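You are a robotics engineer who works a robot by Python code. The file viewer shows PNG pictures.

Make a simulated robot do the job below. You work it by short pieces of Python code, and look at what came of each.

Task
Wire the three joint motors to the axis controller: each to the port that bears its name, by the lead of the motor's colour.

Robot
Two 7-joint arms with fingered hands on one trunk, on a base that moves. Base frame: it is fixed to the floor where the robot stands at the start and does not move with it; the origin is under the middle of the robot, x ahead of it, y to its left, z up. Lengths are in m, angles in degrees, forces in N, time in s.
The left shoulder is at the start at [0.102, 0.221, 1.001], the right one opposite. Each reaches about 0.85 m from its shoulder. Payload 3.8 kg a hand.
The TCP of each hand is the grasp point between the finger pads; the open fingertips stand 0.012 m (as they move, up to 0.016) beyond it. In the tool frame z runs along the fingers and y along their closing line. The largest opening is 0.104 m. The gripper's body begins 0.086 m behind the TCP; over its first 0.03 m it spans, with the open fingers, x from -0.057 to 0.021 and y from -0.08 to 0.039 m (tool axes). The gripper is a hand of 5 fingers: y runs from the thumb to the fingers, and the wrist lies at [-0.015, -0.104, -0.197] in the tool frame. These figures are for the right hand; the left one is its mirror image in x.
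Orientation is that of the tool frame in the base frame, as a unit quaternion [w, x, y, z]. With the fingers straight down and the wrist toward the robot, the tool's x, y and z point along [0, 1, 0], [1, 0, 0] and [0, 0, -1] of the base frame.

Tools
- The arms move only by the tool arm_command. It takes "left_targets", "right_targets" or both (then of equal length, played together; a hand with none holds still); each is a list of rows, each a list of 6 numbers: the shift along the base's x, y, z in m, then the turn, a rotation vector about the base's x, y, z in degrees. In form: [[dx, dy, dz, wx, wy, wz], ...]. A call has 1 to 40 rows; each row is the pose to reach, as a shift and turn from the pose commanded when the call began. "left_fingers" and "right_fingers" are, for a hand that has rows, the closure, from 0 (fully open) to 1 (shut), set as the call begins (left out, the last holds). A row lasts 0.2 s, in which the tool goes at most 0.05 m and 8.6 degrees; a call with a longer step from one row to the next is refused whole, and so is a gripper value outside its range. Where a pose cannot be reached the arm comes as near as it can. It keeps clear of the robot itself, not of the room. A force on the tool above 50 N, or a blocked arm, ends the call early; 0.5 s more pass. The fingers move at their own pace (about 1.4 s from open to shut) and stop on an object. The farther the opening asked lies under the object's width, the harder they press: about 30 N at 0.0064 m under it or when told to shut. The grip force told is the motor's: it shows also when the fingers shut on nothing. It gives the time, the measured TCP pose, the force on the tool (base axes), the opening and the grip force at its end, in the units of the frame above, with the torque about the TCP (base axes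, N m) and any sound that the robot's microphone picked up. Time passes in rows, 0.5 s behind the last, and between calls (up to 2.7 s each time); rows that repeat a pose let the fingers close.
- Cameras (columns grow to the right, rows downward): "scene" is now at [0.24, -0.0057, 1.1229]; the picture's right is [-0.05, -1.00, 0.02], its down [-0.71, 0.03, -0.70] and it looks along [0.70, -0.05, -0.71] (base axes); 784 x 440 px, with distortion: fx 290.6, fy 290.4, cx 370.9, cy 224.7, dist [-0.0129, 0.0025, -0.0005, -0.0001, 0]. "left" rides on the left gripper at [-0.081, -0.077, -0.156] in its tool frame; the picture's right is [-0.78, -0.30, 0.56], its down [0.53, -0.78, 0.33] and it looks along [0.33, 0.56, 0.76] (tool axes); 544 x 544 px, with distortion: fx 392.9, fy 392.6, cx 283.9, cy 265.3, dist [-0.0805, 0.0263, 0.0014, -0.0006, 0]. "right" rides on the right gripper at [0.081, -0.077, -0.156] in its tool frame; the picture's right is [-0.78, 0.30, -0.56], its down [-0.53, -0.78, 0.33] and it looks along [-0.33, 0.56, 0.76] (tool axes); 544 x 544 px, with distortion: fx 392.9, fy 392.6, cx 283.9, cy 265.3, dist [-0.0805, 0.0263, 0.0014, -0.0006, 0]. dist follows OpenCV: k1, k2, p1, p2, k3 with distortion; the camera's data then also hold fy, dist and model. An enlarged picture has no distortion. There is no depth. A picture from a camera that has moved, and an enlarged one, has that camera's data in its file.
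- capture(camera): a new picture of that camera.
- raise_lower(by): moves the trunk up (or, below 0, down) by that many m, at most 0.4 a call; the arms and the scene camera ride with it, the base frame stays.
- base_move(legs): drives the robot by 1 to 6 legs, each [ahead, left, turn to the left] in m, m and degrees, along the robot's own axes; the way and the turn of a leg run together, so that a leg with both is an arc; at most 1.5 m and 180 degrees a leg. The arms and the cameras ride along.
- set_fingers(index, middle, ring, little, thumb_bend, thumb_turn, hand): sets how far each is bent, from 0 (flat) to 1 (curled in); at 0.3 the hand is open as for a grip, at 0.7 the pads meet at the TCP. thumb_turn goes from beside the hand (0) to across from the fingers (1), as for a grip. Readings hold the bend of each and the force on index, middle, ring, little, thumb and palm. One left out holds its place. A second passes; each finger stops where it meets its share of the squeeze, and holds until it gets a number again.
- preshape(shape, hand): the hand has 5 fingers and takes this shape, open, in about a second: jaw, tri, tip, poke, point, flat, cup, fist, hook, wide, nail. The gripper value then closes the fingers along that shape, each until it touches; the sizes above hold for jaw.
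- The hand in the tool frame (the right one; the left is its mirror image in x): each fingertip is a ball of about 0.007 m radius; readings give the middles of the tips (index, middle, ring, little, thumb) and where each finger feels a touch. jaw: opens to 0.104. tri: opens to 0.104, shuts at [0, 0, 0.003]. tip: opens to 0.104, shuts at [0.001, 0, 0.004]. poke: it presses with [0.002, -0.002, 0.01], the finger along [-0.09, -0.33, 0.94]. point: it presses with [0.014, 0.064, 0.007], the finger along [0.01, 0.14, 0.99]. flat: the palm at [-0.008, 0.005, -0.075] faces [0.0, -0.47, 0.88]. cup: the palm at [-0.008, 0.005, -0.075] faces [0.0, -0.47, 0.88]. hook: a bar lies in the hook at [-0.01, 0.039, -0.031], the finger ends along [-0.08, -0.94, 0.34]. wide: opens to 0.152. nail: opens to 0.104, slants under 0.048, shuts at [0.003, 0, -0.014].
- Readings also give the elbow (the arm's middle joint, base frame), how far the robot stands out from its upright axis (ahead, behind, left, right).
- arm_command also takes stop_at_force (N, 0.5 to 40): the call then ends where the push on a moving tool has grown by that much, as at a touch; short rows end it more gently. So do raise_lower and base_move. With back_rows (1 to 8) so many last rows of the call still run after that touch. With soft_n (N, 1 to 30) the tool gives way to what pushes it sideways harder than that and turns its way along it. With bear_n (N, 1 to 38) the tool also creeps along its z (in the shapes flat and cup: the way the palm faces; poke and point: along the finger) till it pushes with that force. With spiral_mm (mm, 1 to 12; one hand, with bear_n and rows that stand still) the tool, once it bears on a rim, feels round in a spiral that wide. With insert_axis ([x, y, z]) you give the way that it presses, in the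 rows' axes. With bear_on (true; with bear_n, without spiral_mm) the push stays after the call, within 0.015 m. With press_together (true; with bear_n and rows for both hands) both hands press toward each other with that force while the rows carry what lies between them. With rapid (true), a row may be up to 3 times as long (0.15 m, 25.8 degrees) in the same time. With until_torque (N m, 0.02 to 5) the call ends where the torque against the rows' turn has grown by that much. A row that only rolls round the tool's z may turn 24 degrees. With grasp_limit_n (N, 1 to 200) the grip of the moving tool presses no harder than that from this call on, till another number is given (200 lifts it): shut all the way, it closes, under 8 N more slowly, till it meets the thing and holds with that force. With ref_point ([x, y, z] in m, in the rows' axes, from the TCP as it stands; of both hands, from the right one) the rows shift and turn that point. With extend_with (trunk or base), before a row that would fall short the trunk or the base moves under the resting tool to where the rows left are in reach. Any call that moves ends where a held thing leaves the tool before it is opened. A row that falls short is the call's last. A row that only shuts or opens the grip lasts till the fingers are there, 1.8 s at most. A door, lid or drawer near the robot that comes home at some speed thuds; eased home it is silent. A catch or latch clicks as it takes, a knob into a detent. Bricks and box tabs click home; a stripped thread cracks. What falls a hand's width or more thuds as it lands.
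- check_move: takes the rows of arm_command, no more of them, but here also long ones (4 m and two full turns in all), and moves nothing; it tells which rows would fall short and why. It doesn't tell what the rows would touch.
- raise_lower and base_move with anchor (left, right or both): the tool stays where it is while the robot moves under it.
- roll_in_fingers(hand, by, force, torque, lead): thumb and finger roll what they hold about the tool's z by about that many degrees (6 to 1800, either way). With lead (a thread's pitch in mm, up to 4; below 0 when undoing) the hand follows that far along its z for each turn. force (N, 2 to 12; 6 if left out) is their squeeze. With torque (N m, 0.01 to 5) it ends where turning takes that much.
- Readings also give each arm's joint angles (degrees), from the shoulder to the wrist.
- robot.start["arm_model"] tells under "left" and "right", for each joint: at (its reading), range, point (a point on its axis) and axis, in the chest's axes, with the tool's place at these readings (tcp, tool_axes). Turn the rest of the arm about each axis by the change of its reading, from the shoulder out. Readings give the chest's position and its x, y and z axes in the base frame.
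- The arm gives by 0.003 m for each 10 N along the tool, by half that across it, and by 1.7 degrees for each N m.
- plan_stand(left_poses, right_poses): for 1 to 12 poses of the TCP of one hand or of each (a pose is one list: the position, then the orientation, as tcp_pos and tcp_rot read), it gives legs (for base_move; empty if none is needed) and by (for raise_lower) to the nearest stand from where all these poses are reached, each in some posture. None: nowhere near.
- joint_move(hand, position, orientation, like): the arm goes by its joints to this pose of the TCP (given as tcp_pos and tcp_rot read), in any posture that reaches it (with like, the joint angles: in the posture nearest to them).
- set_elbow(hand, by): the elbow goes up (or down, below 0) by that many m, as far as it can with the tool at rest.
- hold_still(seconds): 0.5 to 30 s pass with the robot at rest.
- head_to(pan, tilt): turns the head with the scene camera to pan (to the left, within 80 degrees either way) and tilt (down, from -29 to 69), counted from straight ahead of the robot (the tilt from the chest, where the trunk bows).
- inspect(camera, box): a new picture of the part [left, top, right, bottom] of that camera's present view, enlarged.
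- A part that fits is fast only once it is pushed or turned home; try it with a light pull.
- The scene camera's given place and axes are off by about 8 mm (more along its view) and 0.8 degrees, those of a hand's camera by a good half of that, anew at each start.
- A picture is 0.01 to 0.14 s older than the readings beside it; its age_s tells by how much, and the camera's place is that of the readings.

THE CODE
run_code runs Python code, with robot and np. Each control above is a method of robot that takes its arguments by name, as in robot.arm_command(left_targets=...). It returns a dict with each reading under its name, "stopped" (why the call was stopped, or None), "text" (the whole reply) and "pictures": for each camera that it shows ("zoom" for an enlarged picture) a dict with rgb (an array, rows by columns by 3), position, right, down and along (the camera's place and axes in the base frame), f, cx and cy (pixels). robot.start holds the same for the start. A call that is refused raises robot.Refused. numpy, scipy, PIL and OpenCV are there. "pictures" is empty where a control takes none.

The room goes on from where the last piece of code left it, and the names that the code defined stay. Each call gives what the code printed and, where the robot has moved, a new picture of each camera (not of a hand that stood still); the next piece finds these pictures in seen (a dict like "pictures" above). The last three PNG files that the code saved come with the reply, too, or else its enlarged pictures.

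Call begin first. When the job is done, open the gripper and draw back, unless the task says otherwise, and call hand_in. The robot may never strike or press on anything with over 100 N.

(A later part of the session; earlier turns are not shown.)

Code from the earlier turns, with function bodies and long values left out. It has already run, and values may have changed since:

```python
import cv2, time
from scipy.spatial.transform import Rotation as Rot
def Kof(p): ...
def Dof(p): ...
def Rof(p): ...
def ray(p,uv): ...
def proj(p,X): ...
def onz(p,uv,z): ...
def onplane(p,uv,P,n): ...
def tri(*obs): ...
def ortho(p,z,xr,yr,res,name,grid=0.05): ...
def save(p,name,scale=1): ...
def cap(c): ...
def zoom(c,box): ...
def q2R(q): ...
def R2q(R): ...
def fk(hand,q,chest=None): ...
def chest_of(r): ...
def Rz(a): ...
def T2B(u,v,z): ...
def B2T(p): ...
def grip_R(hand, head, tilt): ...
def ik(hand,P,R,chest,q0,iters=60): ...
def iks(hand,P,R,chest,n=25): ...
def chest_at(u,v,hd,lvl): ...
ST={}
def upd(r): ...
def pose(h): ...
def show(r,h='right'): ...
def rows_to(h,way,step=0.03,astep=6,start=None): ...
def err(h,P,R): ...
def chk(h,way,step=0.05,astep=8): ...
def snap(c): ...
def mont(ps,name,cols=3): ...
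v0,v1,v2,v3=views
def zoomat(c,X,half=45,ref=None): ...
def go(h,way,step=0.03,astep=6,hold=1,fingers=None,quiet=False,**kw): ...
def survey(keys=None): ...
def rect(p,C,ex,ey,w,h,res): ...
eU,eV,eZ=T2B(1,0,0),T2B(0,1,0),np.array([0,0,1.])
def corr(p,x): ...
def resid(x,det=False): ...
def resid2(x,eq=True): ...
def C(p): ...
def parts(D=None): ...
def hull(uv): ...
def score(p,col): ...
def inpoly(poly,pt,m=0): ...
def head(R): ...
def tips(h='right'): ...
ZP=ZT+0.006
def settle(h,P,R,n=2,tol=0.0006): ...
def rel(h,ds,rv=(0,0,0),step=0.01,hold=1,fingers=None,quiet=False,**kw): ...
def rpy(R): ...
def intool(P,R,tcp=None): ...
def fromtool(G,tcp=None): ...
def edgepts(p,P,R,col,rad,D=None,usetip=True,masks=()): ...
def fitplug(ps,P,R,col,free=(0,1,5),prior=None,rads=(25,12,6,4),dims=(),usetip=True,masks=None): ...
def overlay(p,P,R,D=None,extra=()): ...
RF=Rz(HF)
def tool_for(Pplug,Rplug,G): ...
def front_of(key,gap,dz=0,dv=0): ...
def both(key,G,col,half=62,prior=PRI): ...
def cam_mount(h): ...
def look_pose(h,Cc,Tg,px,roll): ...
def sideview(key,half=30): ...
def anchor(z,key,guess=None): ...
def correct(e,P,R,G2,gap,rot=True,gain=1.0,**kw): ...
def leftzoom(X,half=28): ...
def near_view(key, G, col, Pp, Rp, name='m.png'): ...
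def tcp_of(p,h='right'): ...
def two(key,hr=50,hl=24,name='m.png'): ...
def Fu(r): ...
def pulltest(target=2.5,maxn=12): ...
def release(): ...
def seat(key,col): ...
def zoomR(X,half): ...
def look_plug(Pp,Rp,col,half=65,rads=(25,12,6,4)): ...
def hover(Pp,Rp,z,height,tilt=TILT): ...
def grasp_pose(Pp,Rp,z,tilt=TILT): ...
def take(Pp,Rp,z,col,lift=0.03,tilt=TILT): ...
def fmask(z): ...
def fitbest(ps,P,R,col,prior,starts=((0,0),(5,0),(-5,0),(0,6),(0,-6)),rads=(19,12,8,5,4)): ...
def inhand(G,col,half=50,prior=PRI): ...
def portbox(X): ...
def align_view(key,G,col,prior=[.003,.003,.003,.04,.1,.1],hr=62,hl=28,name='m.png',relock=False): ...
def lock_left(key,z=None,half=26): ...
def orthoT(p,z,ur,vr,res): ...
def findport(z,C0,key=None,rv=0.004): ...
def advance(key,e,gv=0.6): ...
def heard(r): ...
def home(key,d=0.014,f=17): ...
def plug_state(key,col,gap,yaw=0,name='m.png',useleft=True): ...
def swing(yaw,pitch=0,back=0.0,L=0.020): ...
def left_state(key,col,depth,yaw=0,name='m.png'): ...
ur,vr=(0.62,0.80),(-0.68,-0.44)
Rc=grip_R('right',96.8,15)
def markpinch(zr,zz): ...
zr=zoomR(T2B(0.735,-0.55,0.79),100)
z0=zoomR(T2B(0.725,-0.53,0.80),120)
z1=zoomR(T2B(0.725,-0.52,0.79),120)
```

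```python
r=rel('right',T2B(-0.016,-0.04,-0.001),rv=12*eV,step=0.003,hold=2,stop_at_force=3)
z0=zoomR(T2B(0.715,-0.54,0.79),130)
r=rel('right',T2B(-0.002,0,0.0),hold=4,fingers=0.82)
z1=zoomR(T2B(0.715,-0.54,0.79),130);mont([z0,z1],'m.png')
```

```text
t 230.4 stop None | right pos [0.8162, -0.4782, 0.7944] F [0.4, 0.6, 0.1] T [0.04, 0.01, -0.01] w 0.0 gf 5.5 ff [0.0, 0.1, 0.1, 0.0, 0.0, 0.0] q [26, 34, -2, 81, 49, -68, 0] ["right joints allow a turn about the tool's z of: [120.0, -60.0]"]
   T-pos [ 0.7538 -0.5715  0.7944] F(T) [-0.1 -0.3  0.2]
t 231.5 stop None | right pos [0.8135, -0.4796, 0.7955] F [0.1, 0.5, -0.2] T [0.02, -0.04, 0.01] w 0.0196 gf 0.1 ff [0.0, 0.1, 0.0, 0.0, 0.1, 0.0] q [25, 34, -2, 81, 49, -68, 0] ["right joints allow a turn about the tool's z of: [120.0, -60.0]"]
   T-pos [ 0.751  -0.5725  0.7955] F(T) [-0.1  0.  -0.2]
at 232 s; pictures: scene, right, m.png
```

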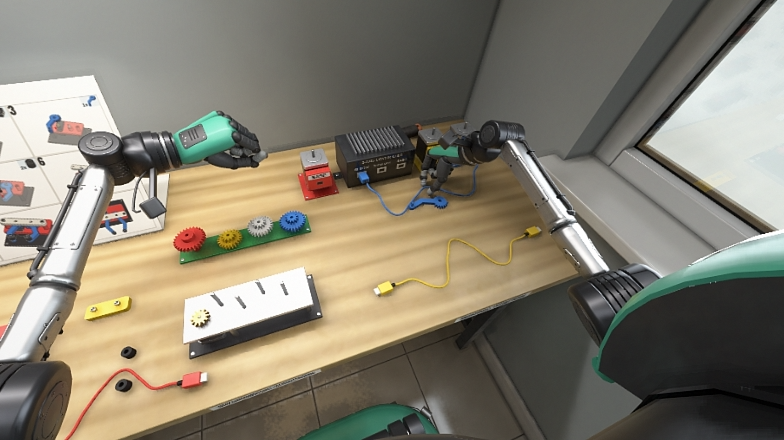

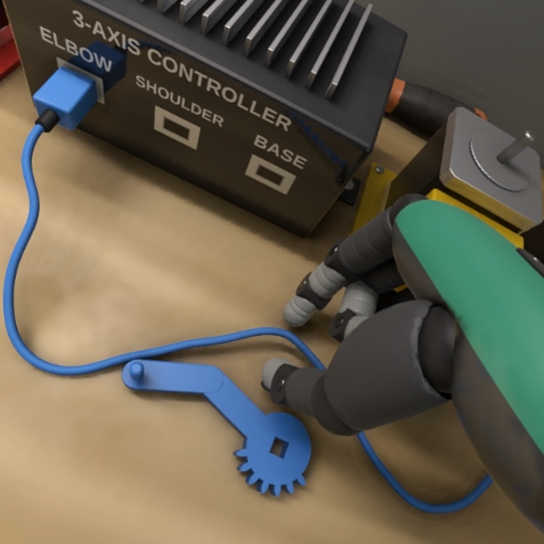

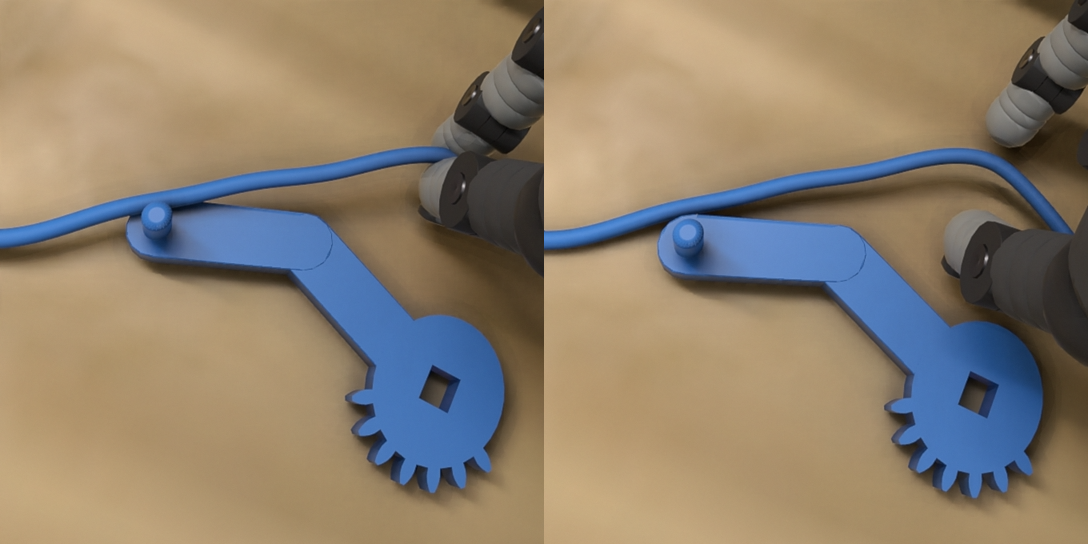

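```python
r=rel('right',[T2B(0.001,0,0.02),T2B(0,0,0.05)],step=0.008,hold=1)
go('right',[(T2B(0.69,-0.56,0.86),grip_R('right',80,0))],step=0.02,hold=3)
r=upd(robot.preshape(shape='nail',hand='right'))
r=rel('right',[0,0,0],hold=5,fingers=0.76);print(r['right_fingertips'],r['right_grip_width'])
zr=zoomR(T2B(0.71,-0.55,0.787),130)
mont([orthoT(zr,0.787,ur,vr,0.0003),zr],'m.png')
```

```text
t 233.3 stop None | right pos [0.8132, -0.4791, 0.847] F [0.8, -0.4, 0.5] T [0.01, -0.02, 0.02] w 0.0196 gf 0.1 ff [0.1, 0.0, 0.1, 0.0, 0.0, 0.0] q [27, 36, -1, 86, 50, -74, 4] ["right joints allow a turn about the tool's z of: [130.0, -70.0]"]
   T-pos [ 0.7508 -0.572   0.847 ] F(T) [ 0.7 -0.5  0.5]
t 234.8 stop None | right pos [0.7496, -0.4769, 0.8591] F [0.2, 0.2, 0.3] T [0.01, -0.02, 0.0] w 0.0196 gf 0.0 ff [0.0, 0.0, 0.0, 0.1, 0.0, 0.0] q [12, 38, -1, 114, 22, -82, 31] ["right joints allow a turn about the tool's z of: [190.0, -200.0]"]
   T-pos [ 0.6879 -0.5623  0.8591] err(T) [0.0021 0.0023 0.0009] [-0.22  0.26 -0.02] elbow [ 0.28 -0.62  0.95]
t 238.7 stop None | right pos [0.7496, -0.4769, 0.8593] F [-0.2, 0.2, 0.6] T [-0.01, 0.01, 0.0] w 0.0259 gf 0.0 ff [0.0, 0.0, 0.1, 0.0, 0.1, 0.0] q [12, 38, -1, 114, 22, -82, 31] ["right joints allow a turn about the tool's z of: [190.0, -200.0]"]
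   T-pos [ 0.6879 -0.5623  0.8593] F(T) [-0.  -0.2  0.2]
[[0.0017, 0.0203, -0.0139], [-0.009, -0.0027, -0.0468], [-0.0244, -0.0075, -0.0547], [-0.036, -0.009, -0.0614], [0.0015, -0.0213, -0.0156]] 0.0259
at 239 s; pictures: scene, right, m.png
```

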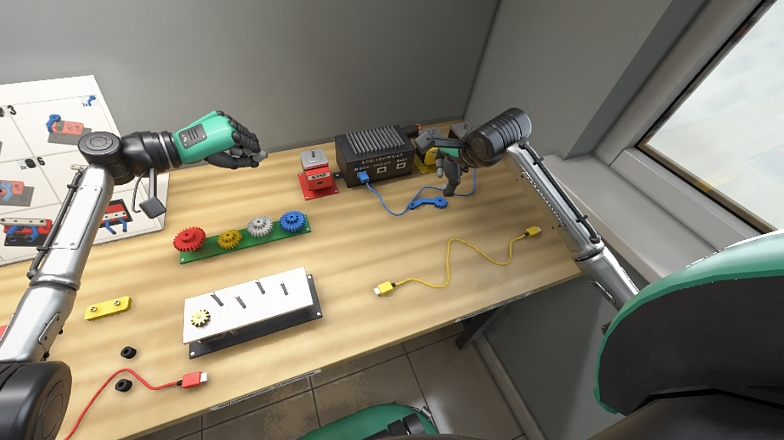

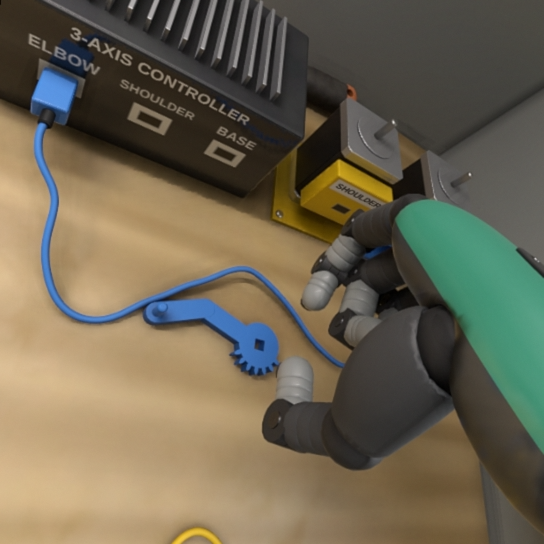

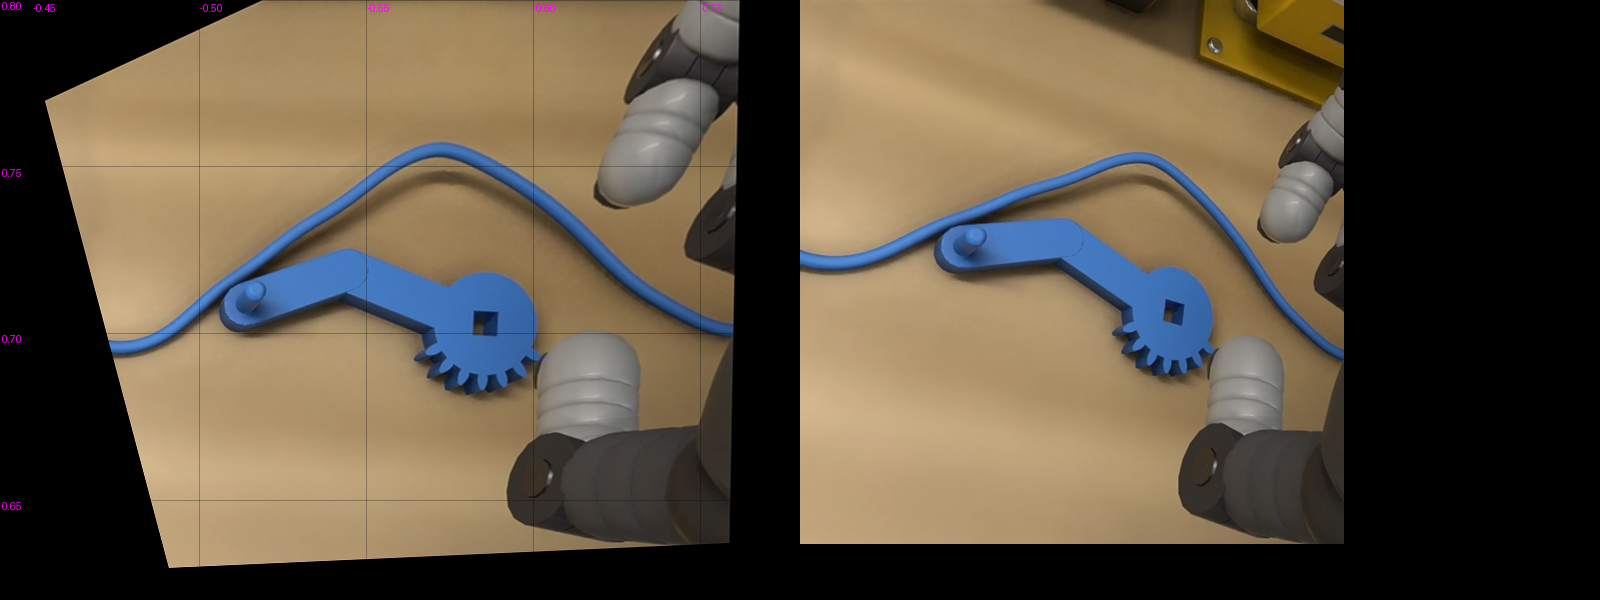

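```python
Rn=grip_R('right',75.8,0);gp=T2B(0.7131,-0.5594,0.787)
Pn=gp-Rn@np.array([0.0016,-0.0005,0]);Pn[2]=0.797
d=Pn-zr['tcp'][0];rv=np.degrees(Rot.from_matrix(Rn@zr['tcp'][1].T).as_rotvec())
rel('right',[d+[0,0,0.03],d],rv=rv,step=0.01,hold=3,fingers=0.78)
print(ST['right_fingertips'],ST['right_grip_width'])
zr=zoomR(gp,90);mont([markpinch(zr,0.787)],'m.png')
```

```text
t 241.0 stop None | right pos [0.7756, -0.4719, 0.7957] F [-1.0, -0.1, -0.2] T [-0.02, -0.01, 0.02] w 0.022 gf 0.1 ff [0.1, 0.0, 0.0, 0.1, 0.0, 0.0] q [15, 33, -7, 103, 14, -74, 34] ["right joints allow a turn about the tool's z of: [150.0, -150.0]"]
   T-pos [ 0.7143 -0.5604  0.7957] F(T) [-0.1 -0.2 -0.2]
[[0.0032, 0.0188, -0.0131], [-0.0083, -0.003, -0.0462], [-0.0244, -0.0075, -0.0547], [-0.0359, -0.008, -0.0621], [0.002, -0.0197, -0.015]] 0.022
at 241 s; pictures: scene, right, m.png
```

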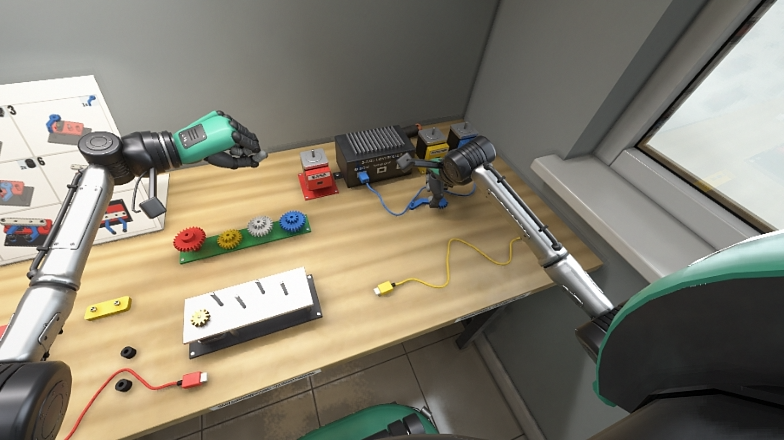

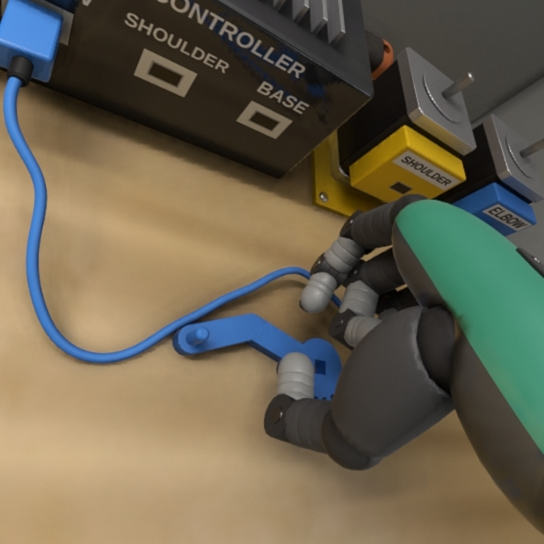

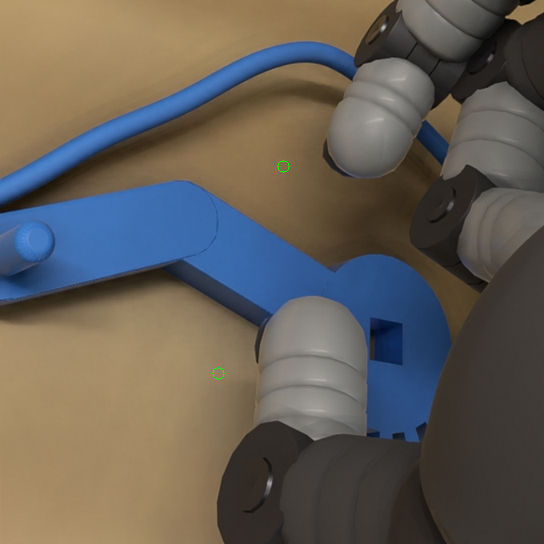

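```python
rel('right',T2B(0.0015,-0.0005,-0.010),step=0.005,hold=1,quiet=True)
r=rel('right',[0,0,-0.016],step=0.001,stop_at_force=2);print(r.get('right_touch'))
r=rel('right',[0,0,0],hold=7,fingers=1.0,grasp_limit_n=5,bear_n=3);print(r.get('right_touch'),r['right_fingertips'])
z0=zoomR(gp,110);GRIP0=z0['tcp']
r=rel('right',[0,0,0.04],step=0.008,hold=2);print(r.get('right_touch'))
z1=zoomR(gp+[0,0,0.04],110);mont([z0,z1],'m.png')
```

```text
t 245.7 stop stopped in row 16 (right hand): the force on the tool changed by as much as was asked; the commanded pose now lies on the row's line, as far along as the tool got | right pos [0.7774, -0.473, 0.7734] F [0.6, 0.3, 2.0] T [-0.02, -0.02, 0.04] w 0.0223 gf 0.1 ff [1.4, 0.1, 0.0, 0.0, 0.0, 0.1] q [14, 32, -8, 99, 13, -71, 34] ["right joints allow a turn about the tool's z of: [140.0, -140.0]", "stopped in row 16 (right hand): the force on the tool changed by as much as was asked; the commanded pose now lies on the row's line, as far along as the tool got"]
   T-pos [ 0.7159 -0.5617  0.7734] F(T) [0.6 0.2 2. ]
[[0.0054, 0.0148, -0.0076], None, None, None, None]
t 248.7 stop None | right pos [0.7771, -0.4733, 0.7733] F [-0.7, -0.4, 4.2] T [-0.03, -0.05, 0.0] w 0.0084 gf 5.1 ff [6.3, 0.1, 0.1, 0.0, 5.1, 0.1] q [14, 32, -8, 100, 13, -70, 34] ["right joints allow a turn about the tool's z of: [140.0, -140.0]"]
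   T-pos [ 0.7156 -0.562   0.7733] F(T) [-0.8 -0.2  3. ]
[[0.0029, 0.0072, -0.0107], None, None, None, [0.0026, -0.0078, -0.0167]] [[0.0047, 0.0097, -0.014], [-0.0079, -0.0031, -0.0583], [-0.0245, -0.0061, -0.0639], [-0.0376, -0.0056, -0.07], [0.0039, -0.0146, -0.0147]]
t 250.1 stop None | right pos [0.7766, -0.4721, 0.8113] F [0.0, 0.8, 0.4] T [0.02, -0.01, -0.02] w 0.0079 gf 5.1 ff [3.9, 0.1, 0.1, 0.0, 3.9, 0.1] q [16, 33, -6, 104, 15, -76, 34] ["right joints allow a turn about the tool's z of: [160.0, -150.0]"]
   T-pos [ 0.7152 -0.5607  0.8113] F(T) [-0.2 -0.  -0.2]
[[0.0034, 0.0051, -0.0126], None, None, None, [0.0031, -0.0078, -0.0152]]
at 250 s; pictures: scene, right, m.png
```

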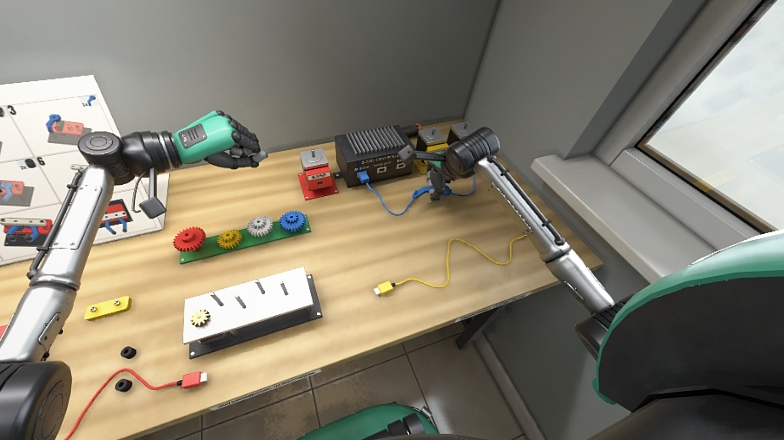

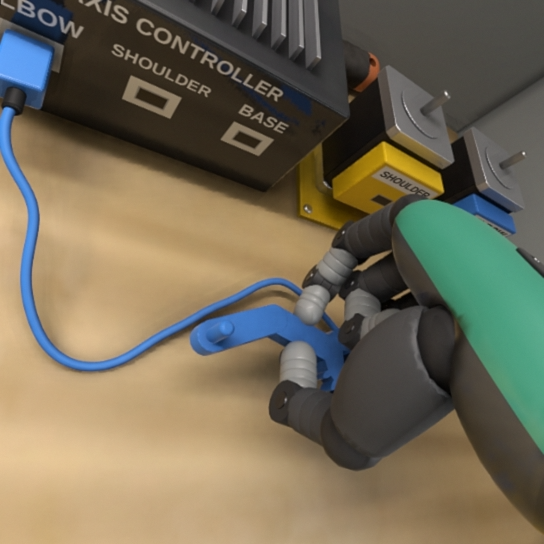

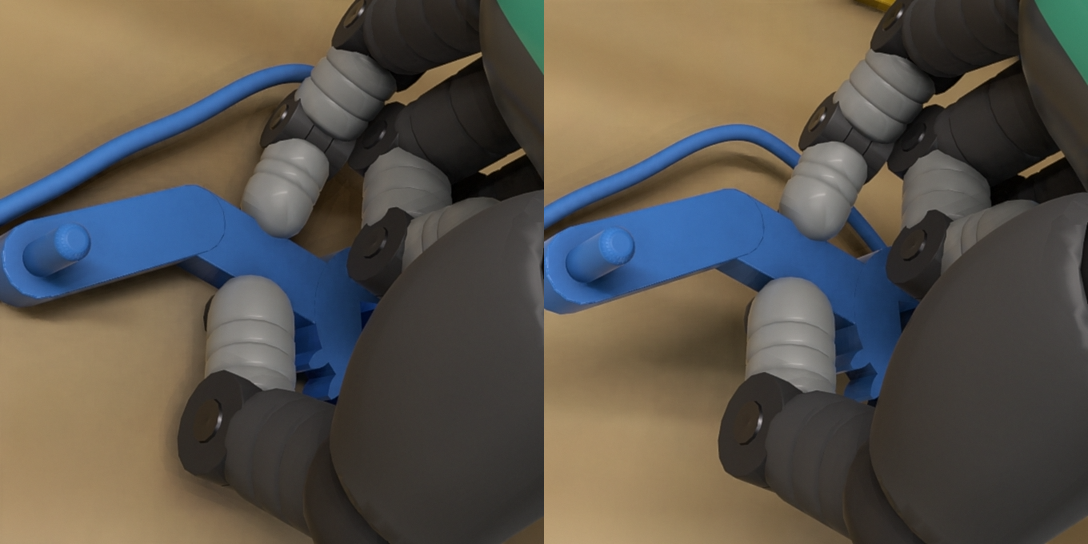

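```python
print(B2T(tri((C(v1),(386,68)),(C(v2),(385,121)))[0]),B2T(tri((C(v1),(396,30)),(C(v2),(396,74)))[0]))
Rk=grip_R('right',8,0)
way=[(T2B(0.69,-0.62,0.825),grip_R('right',55,0)),(T2B(0.655,-0.72,0.82),Rk),(T2B(0.655,-0.755,0.80),Rk)]
chk('right',way)
go('right',way,step=0.015,astep=5,hold=2)
```

```text
[ 0.6819 -0.8279  0.8389] [ 0.6834 -0.9039  0.8549]
every row is in reach
right fingertips at the last pose, as now bent (base frame): [[0.746, -0.682, 0.813], [0.732, -0.671, 0.858], [0.715, -0.67, 0.864], [0.703, -0.671, 0.87], [0.742, -0.658, 0.815]]
t 254.2 stop None | right pos [0.7394, -0.6711, 0.7991] F [-0.7, 5.2, -1.3] T [-0.21, -0.04, 0.02] w 0.0071 gf 4.9 ff [10.4, 0.0, 0.1, 0.0, 5.2, 0.0] q [21, 30, 8, 86, -10, -96, 73] ["right joints allow a turn about the tool's z of: [80.0, -170.0]"]
   T-pos [ 0.6547 -0.7539  0.7991] err(T) [ 0.0003 -0.0011  0.0009] [ 0.23  0.02 -0.15] elbow [ 0.32 -0.59  0.94]
at 254 s; pictures: scene, right
```

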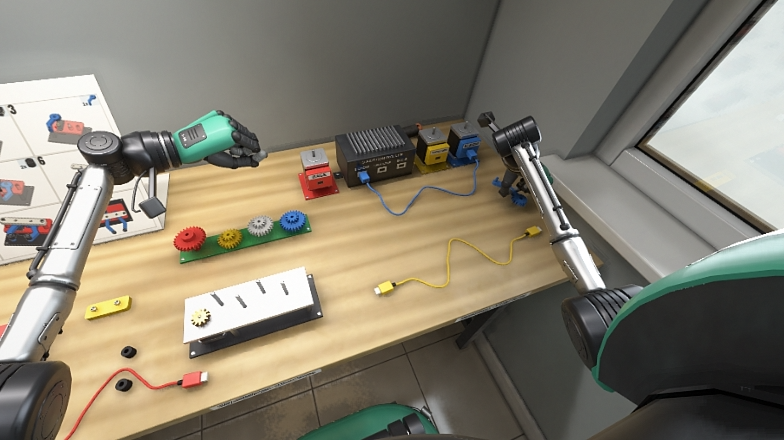

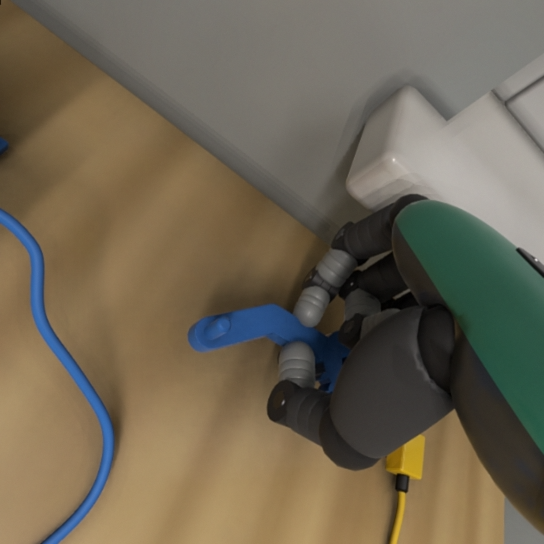

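```python
print(ST.get('right_touch'))
r=rel('right',T2B(-0.005,0.028,0),step=0.007,hold=2);print(r.get('right_touch'))
zr=zoomR(T2B(0.66,-0.73,0.81),150)
```

```text
[[0.0058, 0.0463, -0.0514], None, None, None, [0.0028, -0.0077, -0.0145]]
t 255.7 stop None | right pos [0.732, -0.6462, 0.8003] F [-0.5, 0.6, 0.1] T [0.01, -0.03, 0.0] w 0.0072 gf 4.5 ff [4.2, 0.1, 0.0, 0.1, 4.2, 0.1] q [19, 28, 7, 91, -11, -99, 74] ["right joints allow a turn about the tool's z of: [90.0, -190.0]"]
   T-pos [ 0.6503 -0.7283  0.8003] F(T) [ 0.1  0.4 -0. ]
[[0.0021, 0.0049, -0.0125], None, None, None, [0.0035, -0.0077, -0.0146]]
at 256 s; pictures: scene, right, 436_zoom.png
```

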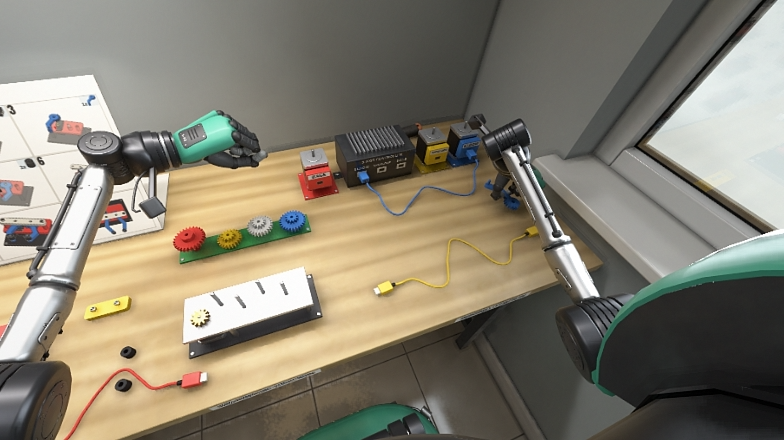

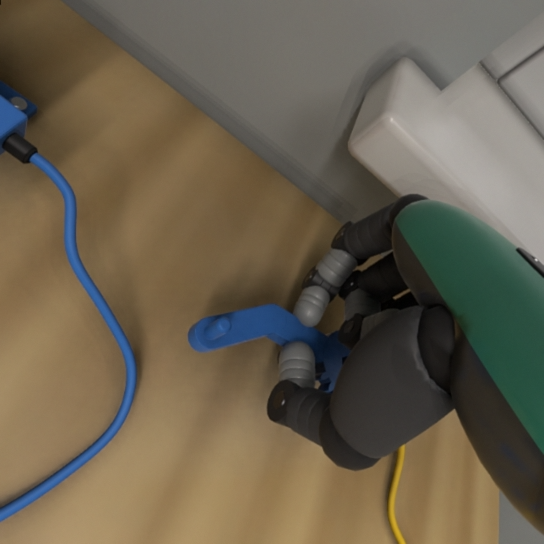

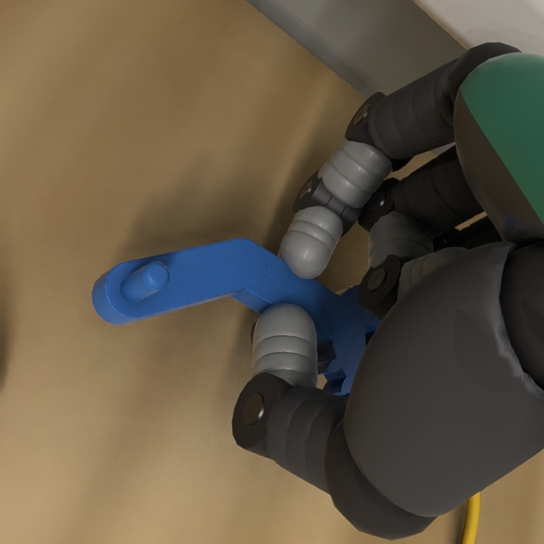

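```python
rel('right',T2B(0,-0.006,-0.018),step=0.006,hold=1,stop_at_force=2,quiet=True)
r=rel('right',[0,0,-0.014],step=0.001,stop_at_force=1.5);print(r.get('right_touch'))
PARK=pose('right')
r=rel('right',[0,0,0.0005],hold=5,fingers=0.78);print(r.get('right_touch'))
r=rel('right',[[0,0,0.02],T2B(0,0.015,0.06)],step=0.007,hold=1,stop_at_force=3)
r=upd(robot.preshape(shape='tip',hand='right')) if False else None
zr=zoomR(T2B(0.66,-0.73,0.785),150)
```

```text
t 259.9 stop stopped in row 12 (right hand): the force on the tool changed by as much as was asked; the commanded pose now lies on the row's line, as far along as the tool got | right pos [0.7333, -0.6514, 0.7735] F [0.3, -0.1, 0.6] T [0.01, -0.01, 0.0] w 0.0084 gf 4.9 ff [4.9, 0.0, 0.0, 0.0, 5.1, 0.1] q [19, 27, 7, 87, -12, -94, 76] ["right joints allow a turn about the tool's z of: [80.0, -170.0]", "stopped in row 12 (right hand): the force on the tool changed by as much as was asked; the commanded pose now lies on the row's line, as far along as the tool got"]
   T-pos [ 0.651  -0.7336  0.7735] F(T) [ 0.3 -0.1  0.6]
[[0.0024, 0.0051, -0.0111], None, None, None, [0.0031, -0.009, -0.0143]]
t 262.0 stop None | right pos [0.7328, -0.6511, 0.7736] F [0.2, 0.6, -0.6] T [-0.01, 0.01, -0.01] w 0.0227 gf 0.0 ff [0.0, 0.0, 0.0, 0.1, 0.0, 0.0] q [18, 27, 7, 87, -12, -95, 76] ["right joints allow a turn about the tool's z of: [80.0, -170.0]"]
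   T-pos [ 0.6506 -0.7333  0.7736] F(T) [ 0.1 -0.2 -0. ]
None
t 264.9 stop None | right pos [0.731, -0.638, 0.8344] F [0.5, -0.2, 0.7] T [0.0, 0.0, 0.02] w 0.0227 gf 0.0 ff [0.1, 0.0, 0.0, 0.0, 0.0, 0.0] q [21, 28, 7, 95, -12, -104, 72] ["right joints allow a turn about the tool's z of: [110.0, -200.0]"]
   T-pos [ 0.6503 -0.7201  0.8344] F(T) [ 0.5 -0.3  0.7]
at 265 s; pictures: scene, right, 443_zoom.png
```

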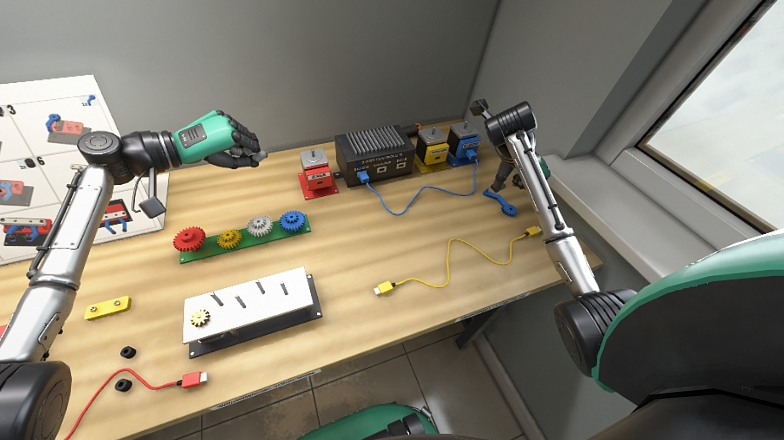

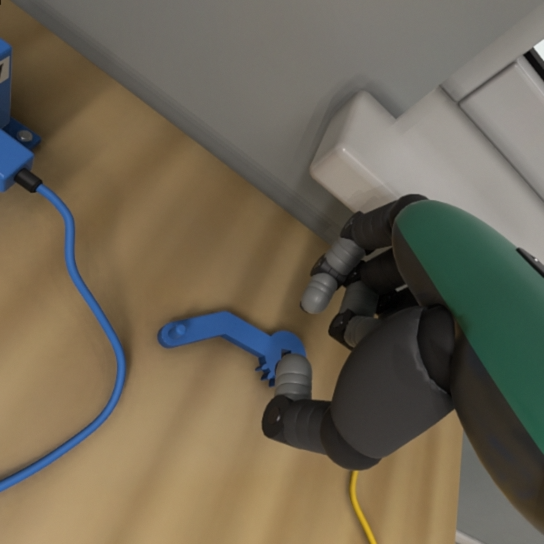

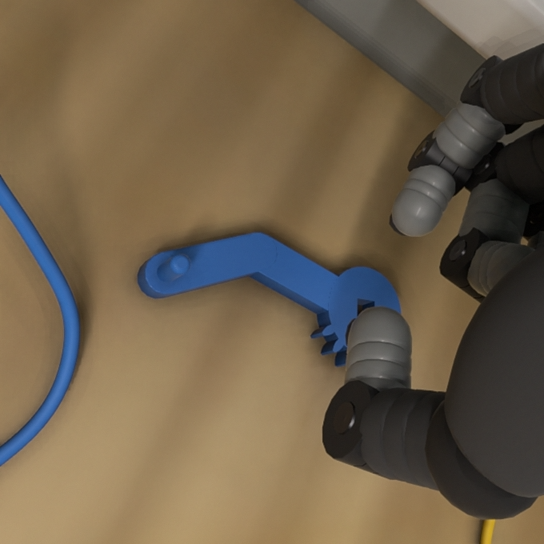

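```python
go('right',[(T2B(0.64,-0.66,0.87),grip_R('right',0,20))],step=0.02,hold=1)
r=upd(robot.preshape(shape='tip',hand='right'))
Py=T2B(0.553,-0.74,ZP)
way=[(T2B(0.60,-0.69,0.86),grip_R('right',-40,25)),(T2B(0.555,-0.725,0.84),grip_R('right',-76,25))]
chk('right',way)
chk('right',way+[grasp_pose(Py,Rz(-78),0.792)])
```

```text
t 266.9 stop None | right pos [0.7147, -0.5781, 0.8713] F [-0.2, -0.3, -0.5] T [-0.03, 0.0, 0.0] w 0.0227 gf 0.1 ff [0.0, 0.1, 0.0, 0.0, 0.1, 0.1] q [11, 20, 9, 116, -18, -104, 89] ["right joints allow a turn about the tool's z of: [160.0, -110.0]"]
   T-pos [ 0.6412 -0.6587  0.8713] err(T) [-0.0012 -0.0013 -0.0013] [-0.09 -0.08 -0.13] elbow [ 0.28 -0.54  0.9 ]
every row is in reach
right fingertips at the last pose, as now bent (base frame): [[0.583, -0.668, 0.835], [0.633, -0.626, 0.877], [0.632, -0.608, 0.877], [0.63, -0.595, 0.878], [0.694, -0.64, 0.836]]
every row is in reach
right fingertips at the last pose, as now bent (base frame): [[0.582, -0.678, 0.787], [0.633, -0.638, 0.829], [0.633, -0.619, 0.829], [0.631, -0.606, 0.83], [0.693, -0.654, 0.788]]
at 268 s; pictures: scene, right
```

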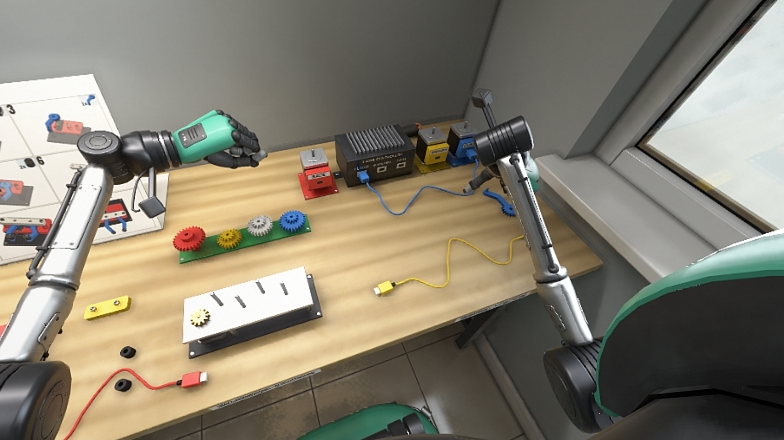

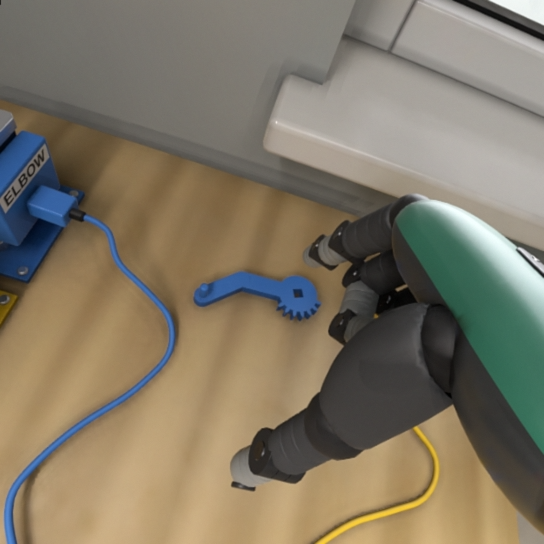

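```python
rel('right',[0,0,0],hold=3,fingers=0.69,quiet=True)
go('right',way,step=0.02,astep=5,hold=3)
zr=zoomR(Py,65)
```

```text
t 276.9 stop None | right pos [0.6381, -0.6521, 0.8382] F [0.0, 0.6, 0.8] T [0.04, 0.02, -0.02] w 0.0334 gf 0.0 ff [0.0, 0.1, 0.0, 0.0, 0.0, 0.1] q [34, -5, 34, 90, -67, -115, 125] ["right joints allow a turn about the tool's z of: [70.0, -360.0]"]
   T-pos [ 0.5564 -0.7231  0.8382] err(T) [-0.0014 -0.0019  0.0018] [ 0.02  0.03 -0.15] elbow [ 0.39 -0.43  0.93]
at 277 s; pictures: scene, right, 453_zoom.png
```

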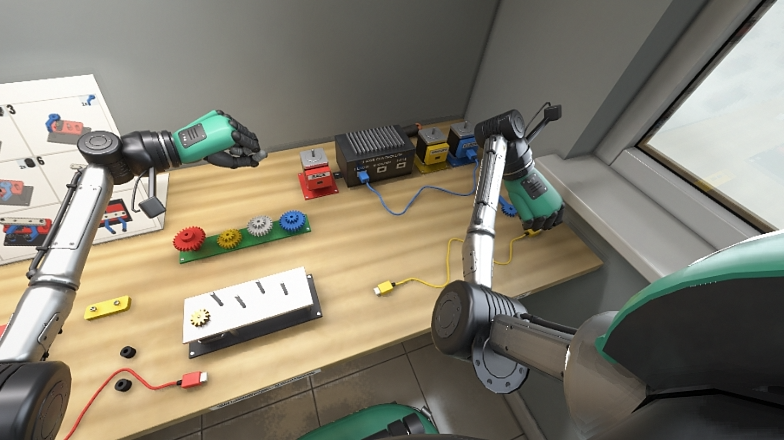

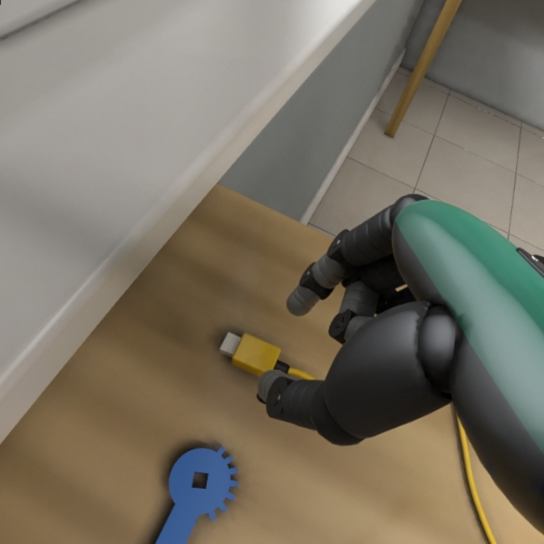

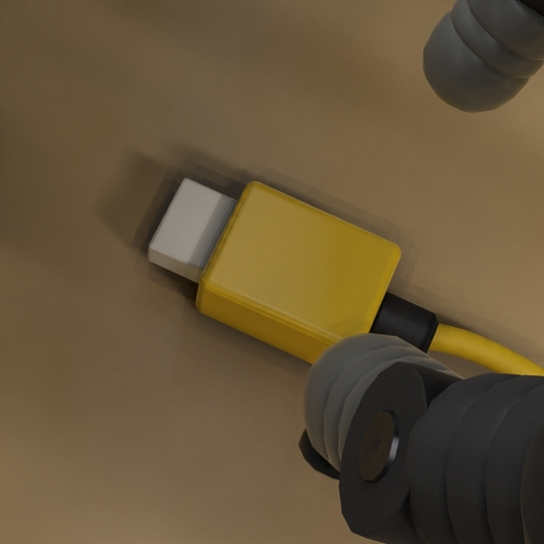

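```python
Pp,Rp,z=look_plug(onz(zr,(298,275),ZP),Rz(-81),'yellow');o1=overlay(z,Pp,Rp)
chk('right',[grasp_pose(Pp,Rp,0.792)])
hover(Pp,Rp,z,0.808)
Pp,Rp,z=look_plug(Pp,Rp,'yellow');mont([o1,overlay(z,Pp,Rp)],'m.png')
```

```text
plug [ 0.5527 -0.7361  0.787 ] -80.2 (122, 0.48)
every row is in reach
right fingertips at the last pose, as now bent (base frame): [[0.612, -0.668, 0.789], [0.634, -0.635, 0.832], [0.634, -0.616, 0.832], [0.632, -0.603, 0.834], [0.658, -0.659, 0.79]]
move [ -4.2 -10.4 -31.7] [-0.   0.  -4.4]
t 278.2 stop None | right pos [0.6348, -0.6622, 0.8065] F [-0.7, 0.4, -0.4] T [0.01, -0.01, -0.02] w 0.0334 gf 0.1 ff [0.1, 0.1, 0.1, 0.0, 0.0, 0.0] q [34, -2, 36, 83, -63, -115, 133] ["right joints allow a turn about the tool's z of: [60.0, -360.0]"]
   T-pos [ 0.5519 -0.7327  0.8065] F(T) [-0.1 -0.1 -0.6]
plug [ 0.5533 -0.7359  0.787 ] -80.8 (125, 0.43)
at 278 s; pictures: scene, right, m.png
```

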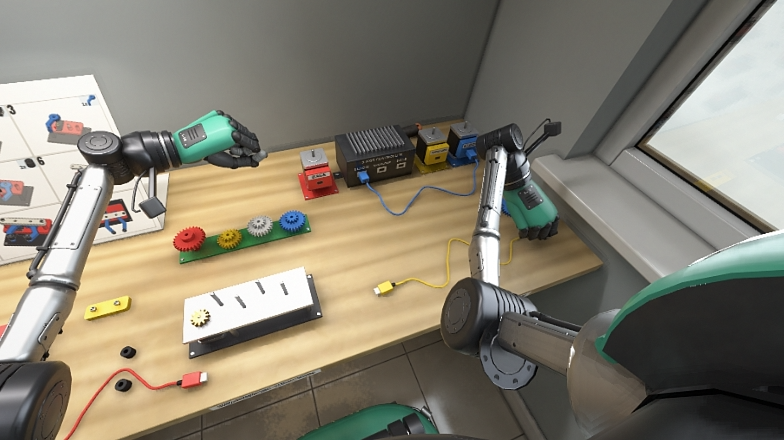

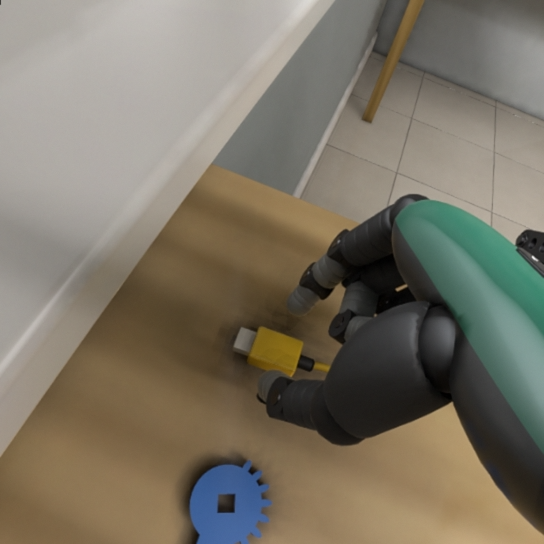

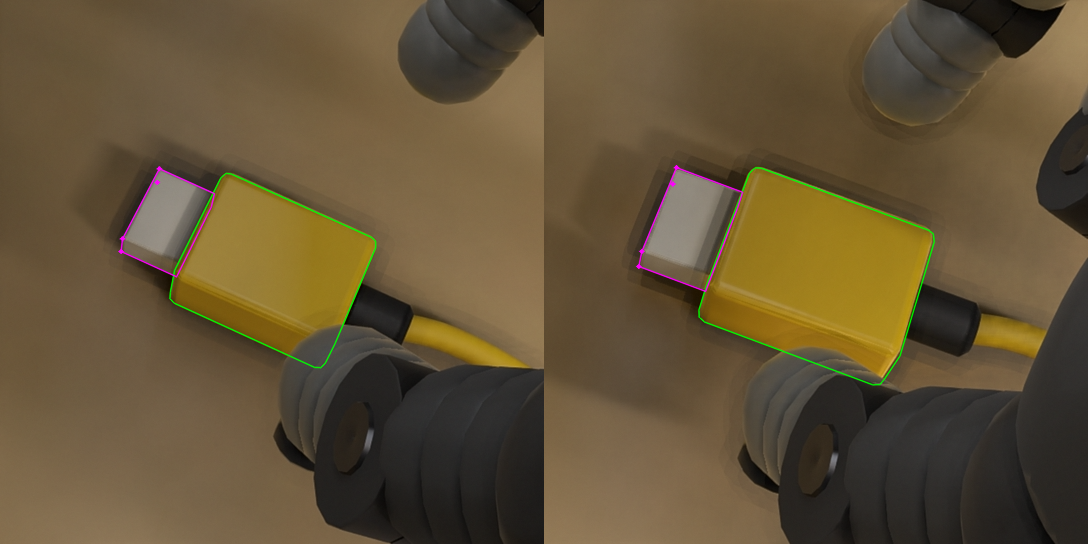

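```python
G,o=take(Pp,Rp,z,'yellow');mont([o],'m.png')
```

```text
move [ 1.3 -0.6 -6.8] [-0.2 -0.1 -0.2]
t 278.9 stop None | right pos [0.6369, -0.6631, 0.7999] F [0.1, -0.1, 0.4] T [0.02, -0.03, 0.0] w 0.0334 gf 0.1 ff [0.0, 0.1, 0.1, 0.0, 0.1, 0.1] q [34, -2, 36, 82, -63, -114, 134] ["right joints allow a turn about the tool's z of: [60.0, -360.0]"]
   T-pos [ 0.5539 -0.7338  0.7999] F(T) [ 0.1  0.1 -0.6]
t 281.4 stop stopped in row 10 (right hand): the force on the tool changed by as much as was asked; the commanded pose now lies on the row's line, as far along as the tool got | right pos [0.6362, -0.6631, 0.793] F [0.1, 0.2, 1.3] T [0.01, -0.01, -0.01] w 0.0337 gf 0.1 ff [0.1, 0.0, 0.0, 0.0, 1.1, 0.0] q [33, -1, 35, 82, -60, -114, 136] ["right joints allow a turn about the tool's z of: [60.0, -360.0]", "stopped in row 10 (right hand): the force on the tool changed by as much as was asked; the commanded pose now lies on the row's line, as far along as the tool got"]
   T-pos [ 0.5532 -0.7338  0.793 ] F(T) [0.1 0.2 1.3]
[None, None, None, None, [-0.0046, -0.026, 0.0111]]
t 283.9 stop None | right pos [0.6363, -0.6631, 0.7928] F [0.8, -0.4, 0.2] T [-0.02, -0.01, -0.01] w 0.0169 gf 8.9 ff [7.9, 0.0, 0.0, 0.1, 8.2, 0.0] q [33, -1, 35, 81, -60, -114, 136] ["right joints allow a turn about the tool's z of: [60.0, -360.0]"]
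   T-pos [ 0.5533 -0.7338  0.7928] F(T) [0.3 0.1 0.5]
[[0.0012, 0.009, 0.0027], None, None, None, [0.0012, -0.0092, 0.0034]]
t 285.4 stop None | right pos [0.6349, -0.6639, 0.8225] F [1.2, 0.0, -0.1] T [-0.03, 0.01, 0.04] w 0.017 gf 9.0 ff [7.8, 0.0, 0.0, 0.0, 7.9, 0.1] q [35, -2, 36, 85, -65, -116, 131] ["right joints allow a turn about the tool's z of: [70.0, -360.0]"]
   T-pos [ 0.5518 -0.7344  0.8225] F(T) [ 0.2 -0.2  0.3]
plug [ 0.552  -0.7365  0.817 ] ypr [-79.8  -0.5   0.6] (161, 0.39) in tool [0.  0.8 7. ] [ 0.8 -0.   0.3]
at 286 s; pictures: scene, right, m.png
```

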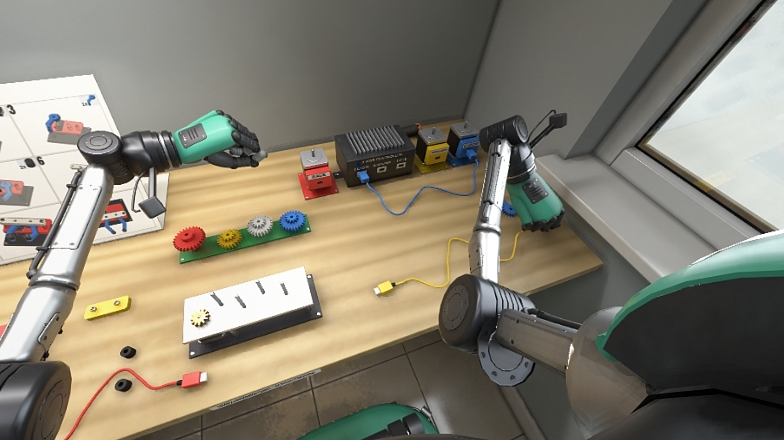

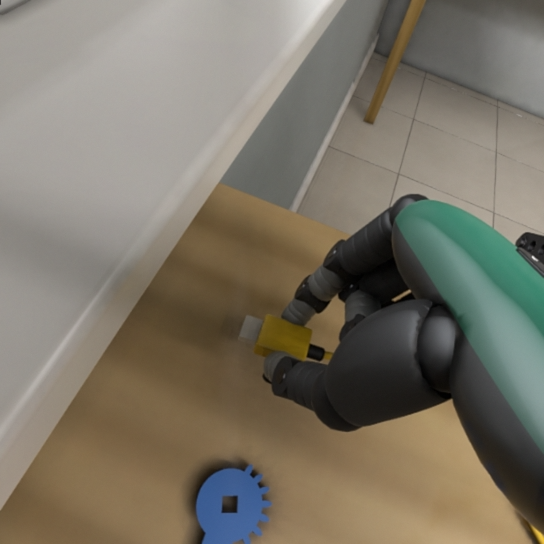

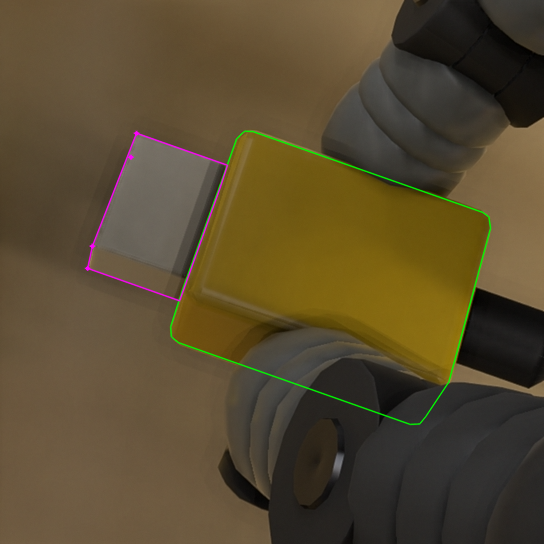

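```python
way=[tool_for(T2B(0.565,-0.68,0.85),Rz(-65),G),tool_for(T2B(0.63,-0.64,0.865),Rz(-25),G),tool_for(T2B(0.73,-0.63,0.85),Rz(3),G),tool_for(front_of('mY',0.018),RF,G)]
chk('right',way)
go('right',way,step=0.015,astep=5,hold=3)
e,P,R,G2,ps=align_view('mY',G,'yellow',hl=22,relock=True)
```

```text
every row is in reach
right fingertips at the last pose, as now bent (base frame): [[0.848, -0.547, 0.823], [0.812, -0.534, 0.875], [0.794, -0.533, 0.874], [0.781, -0.533, 0.873], [0.845, -0.519, 0.823]]
t 291.5 stop None | right pos [0.8452, -0.5325, 0.824] F [0.5, -0.4, -0.2] T [-0.01, 0.03, 0.01] w 0.0137 gf 8.9 ff [7.2, 0.0, 0.0, 0.1, 7.3, 0.0] q [28, 12, 2, 86, -25, -84, 93] ["right joints allow a turn about the tool's z of: [110.0, -100.0]"]
   T-pos [ 0.7762 -0.6288  0.824 ] err(T) [-0.0014 -0.0009  0.0007] [-0.28 -0.36  0.19] elbow [ 0.37 -0.5   0.92]
left lock shift [2.3 0.3 2. ] 0.81
ypr rel [ 0.2 -2.6  1.2] (215, 0.52) tip-port (u,v,z) mm [-15.3   1.1  -0.8] in tool [0.2 0.8 7.7] shiftR [ 0.9  0.9 -0.3] 0.79
at 292 s; pictures: scene, right, m.png
```

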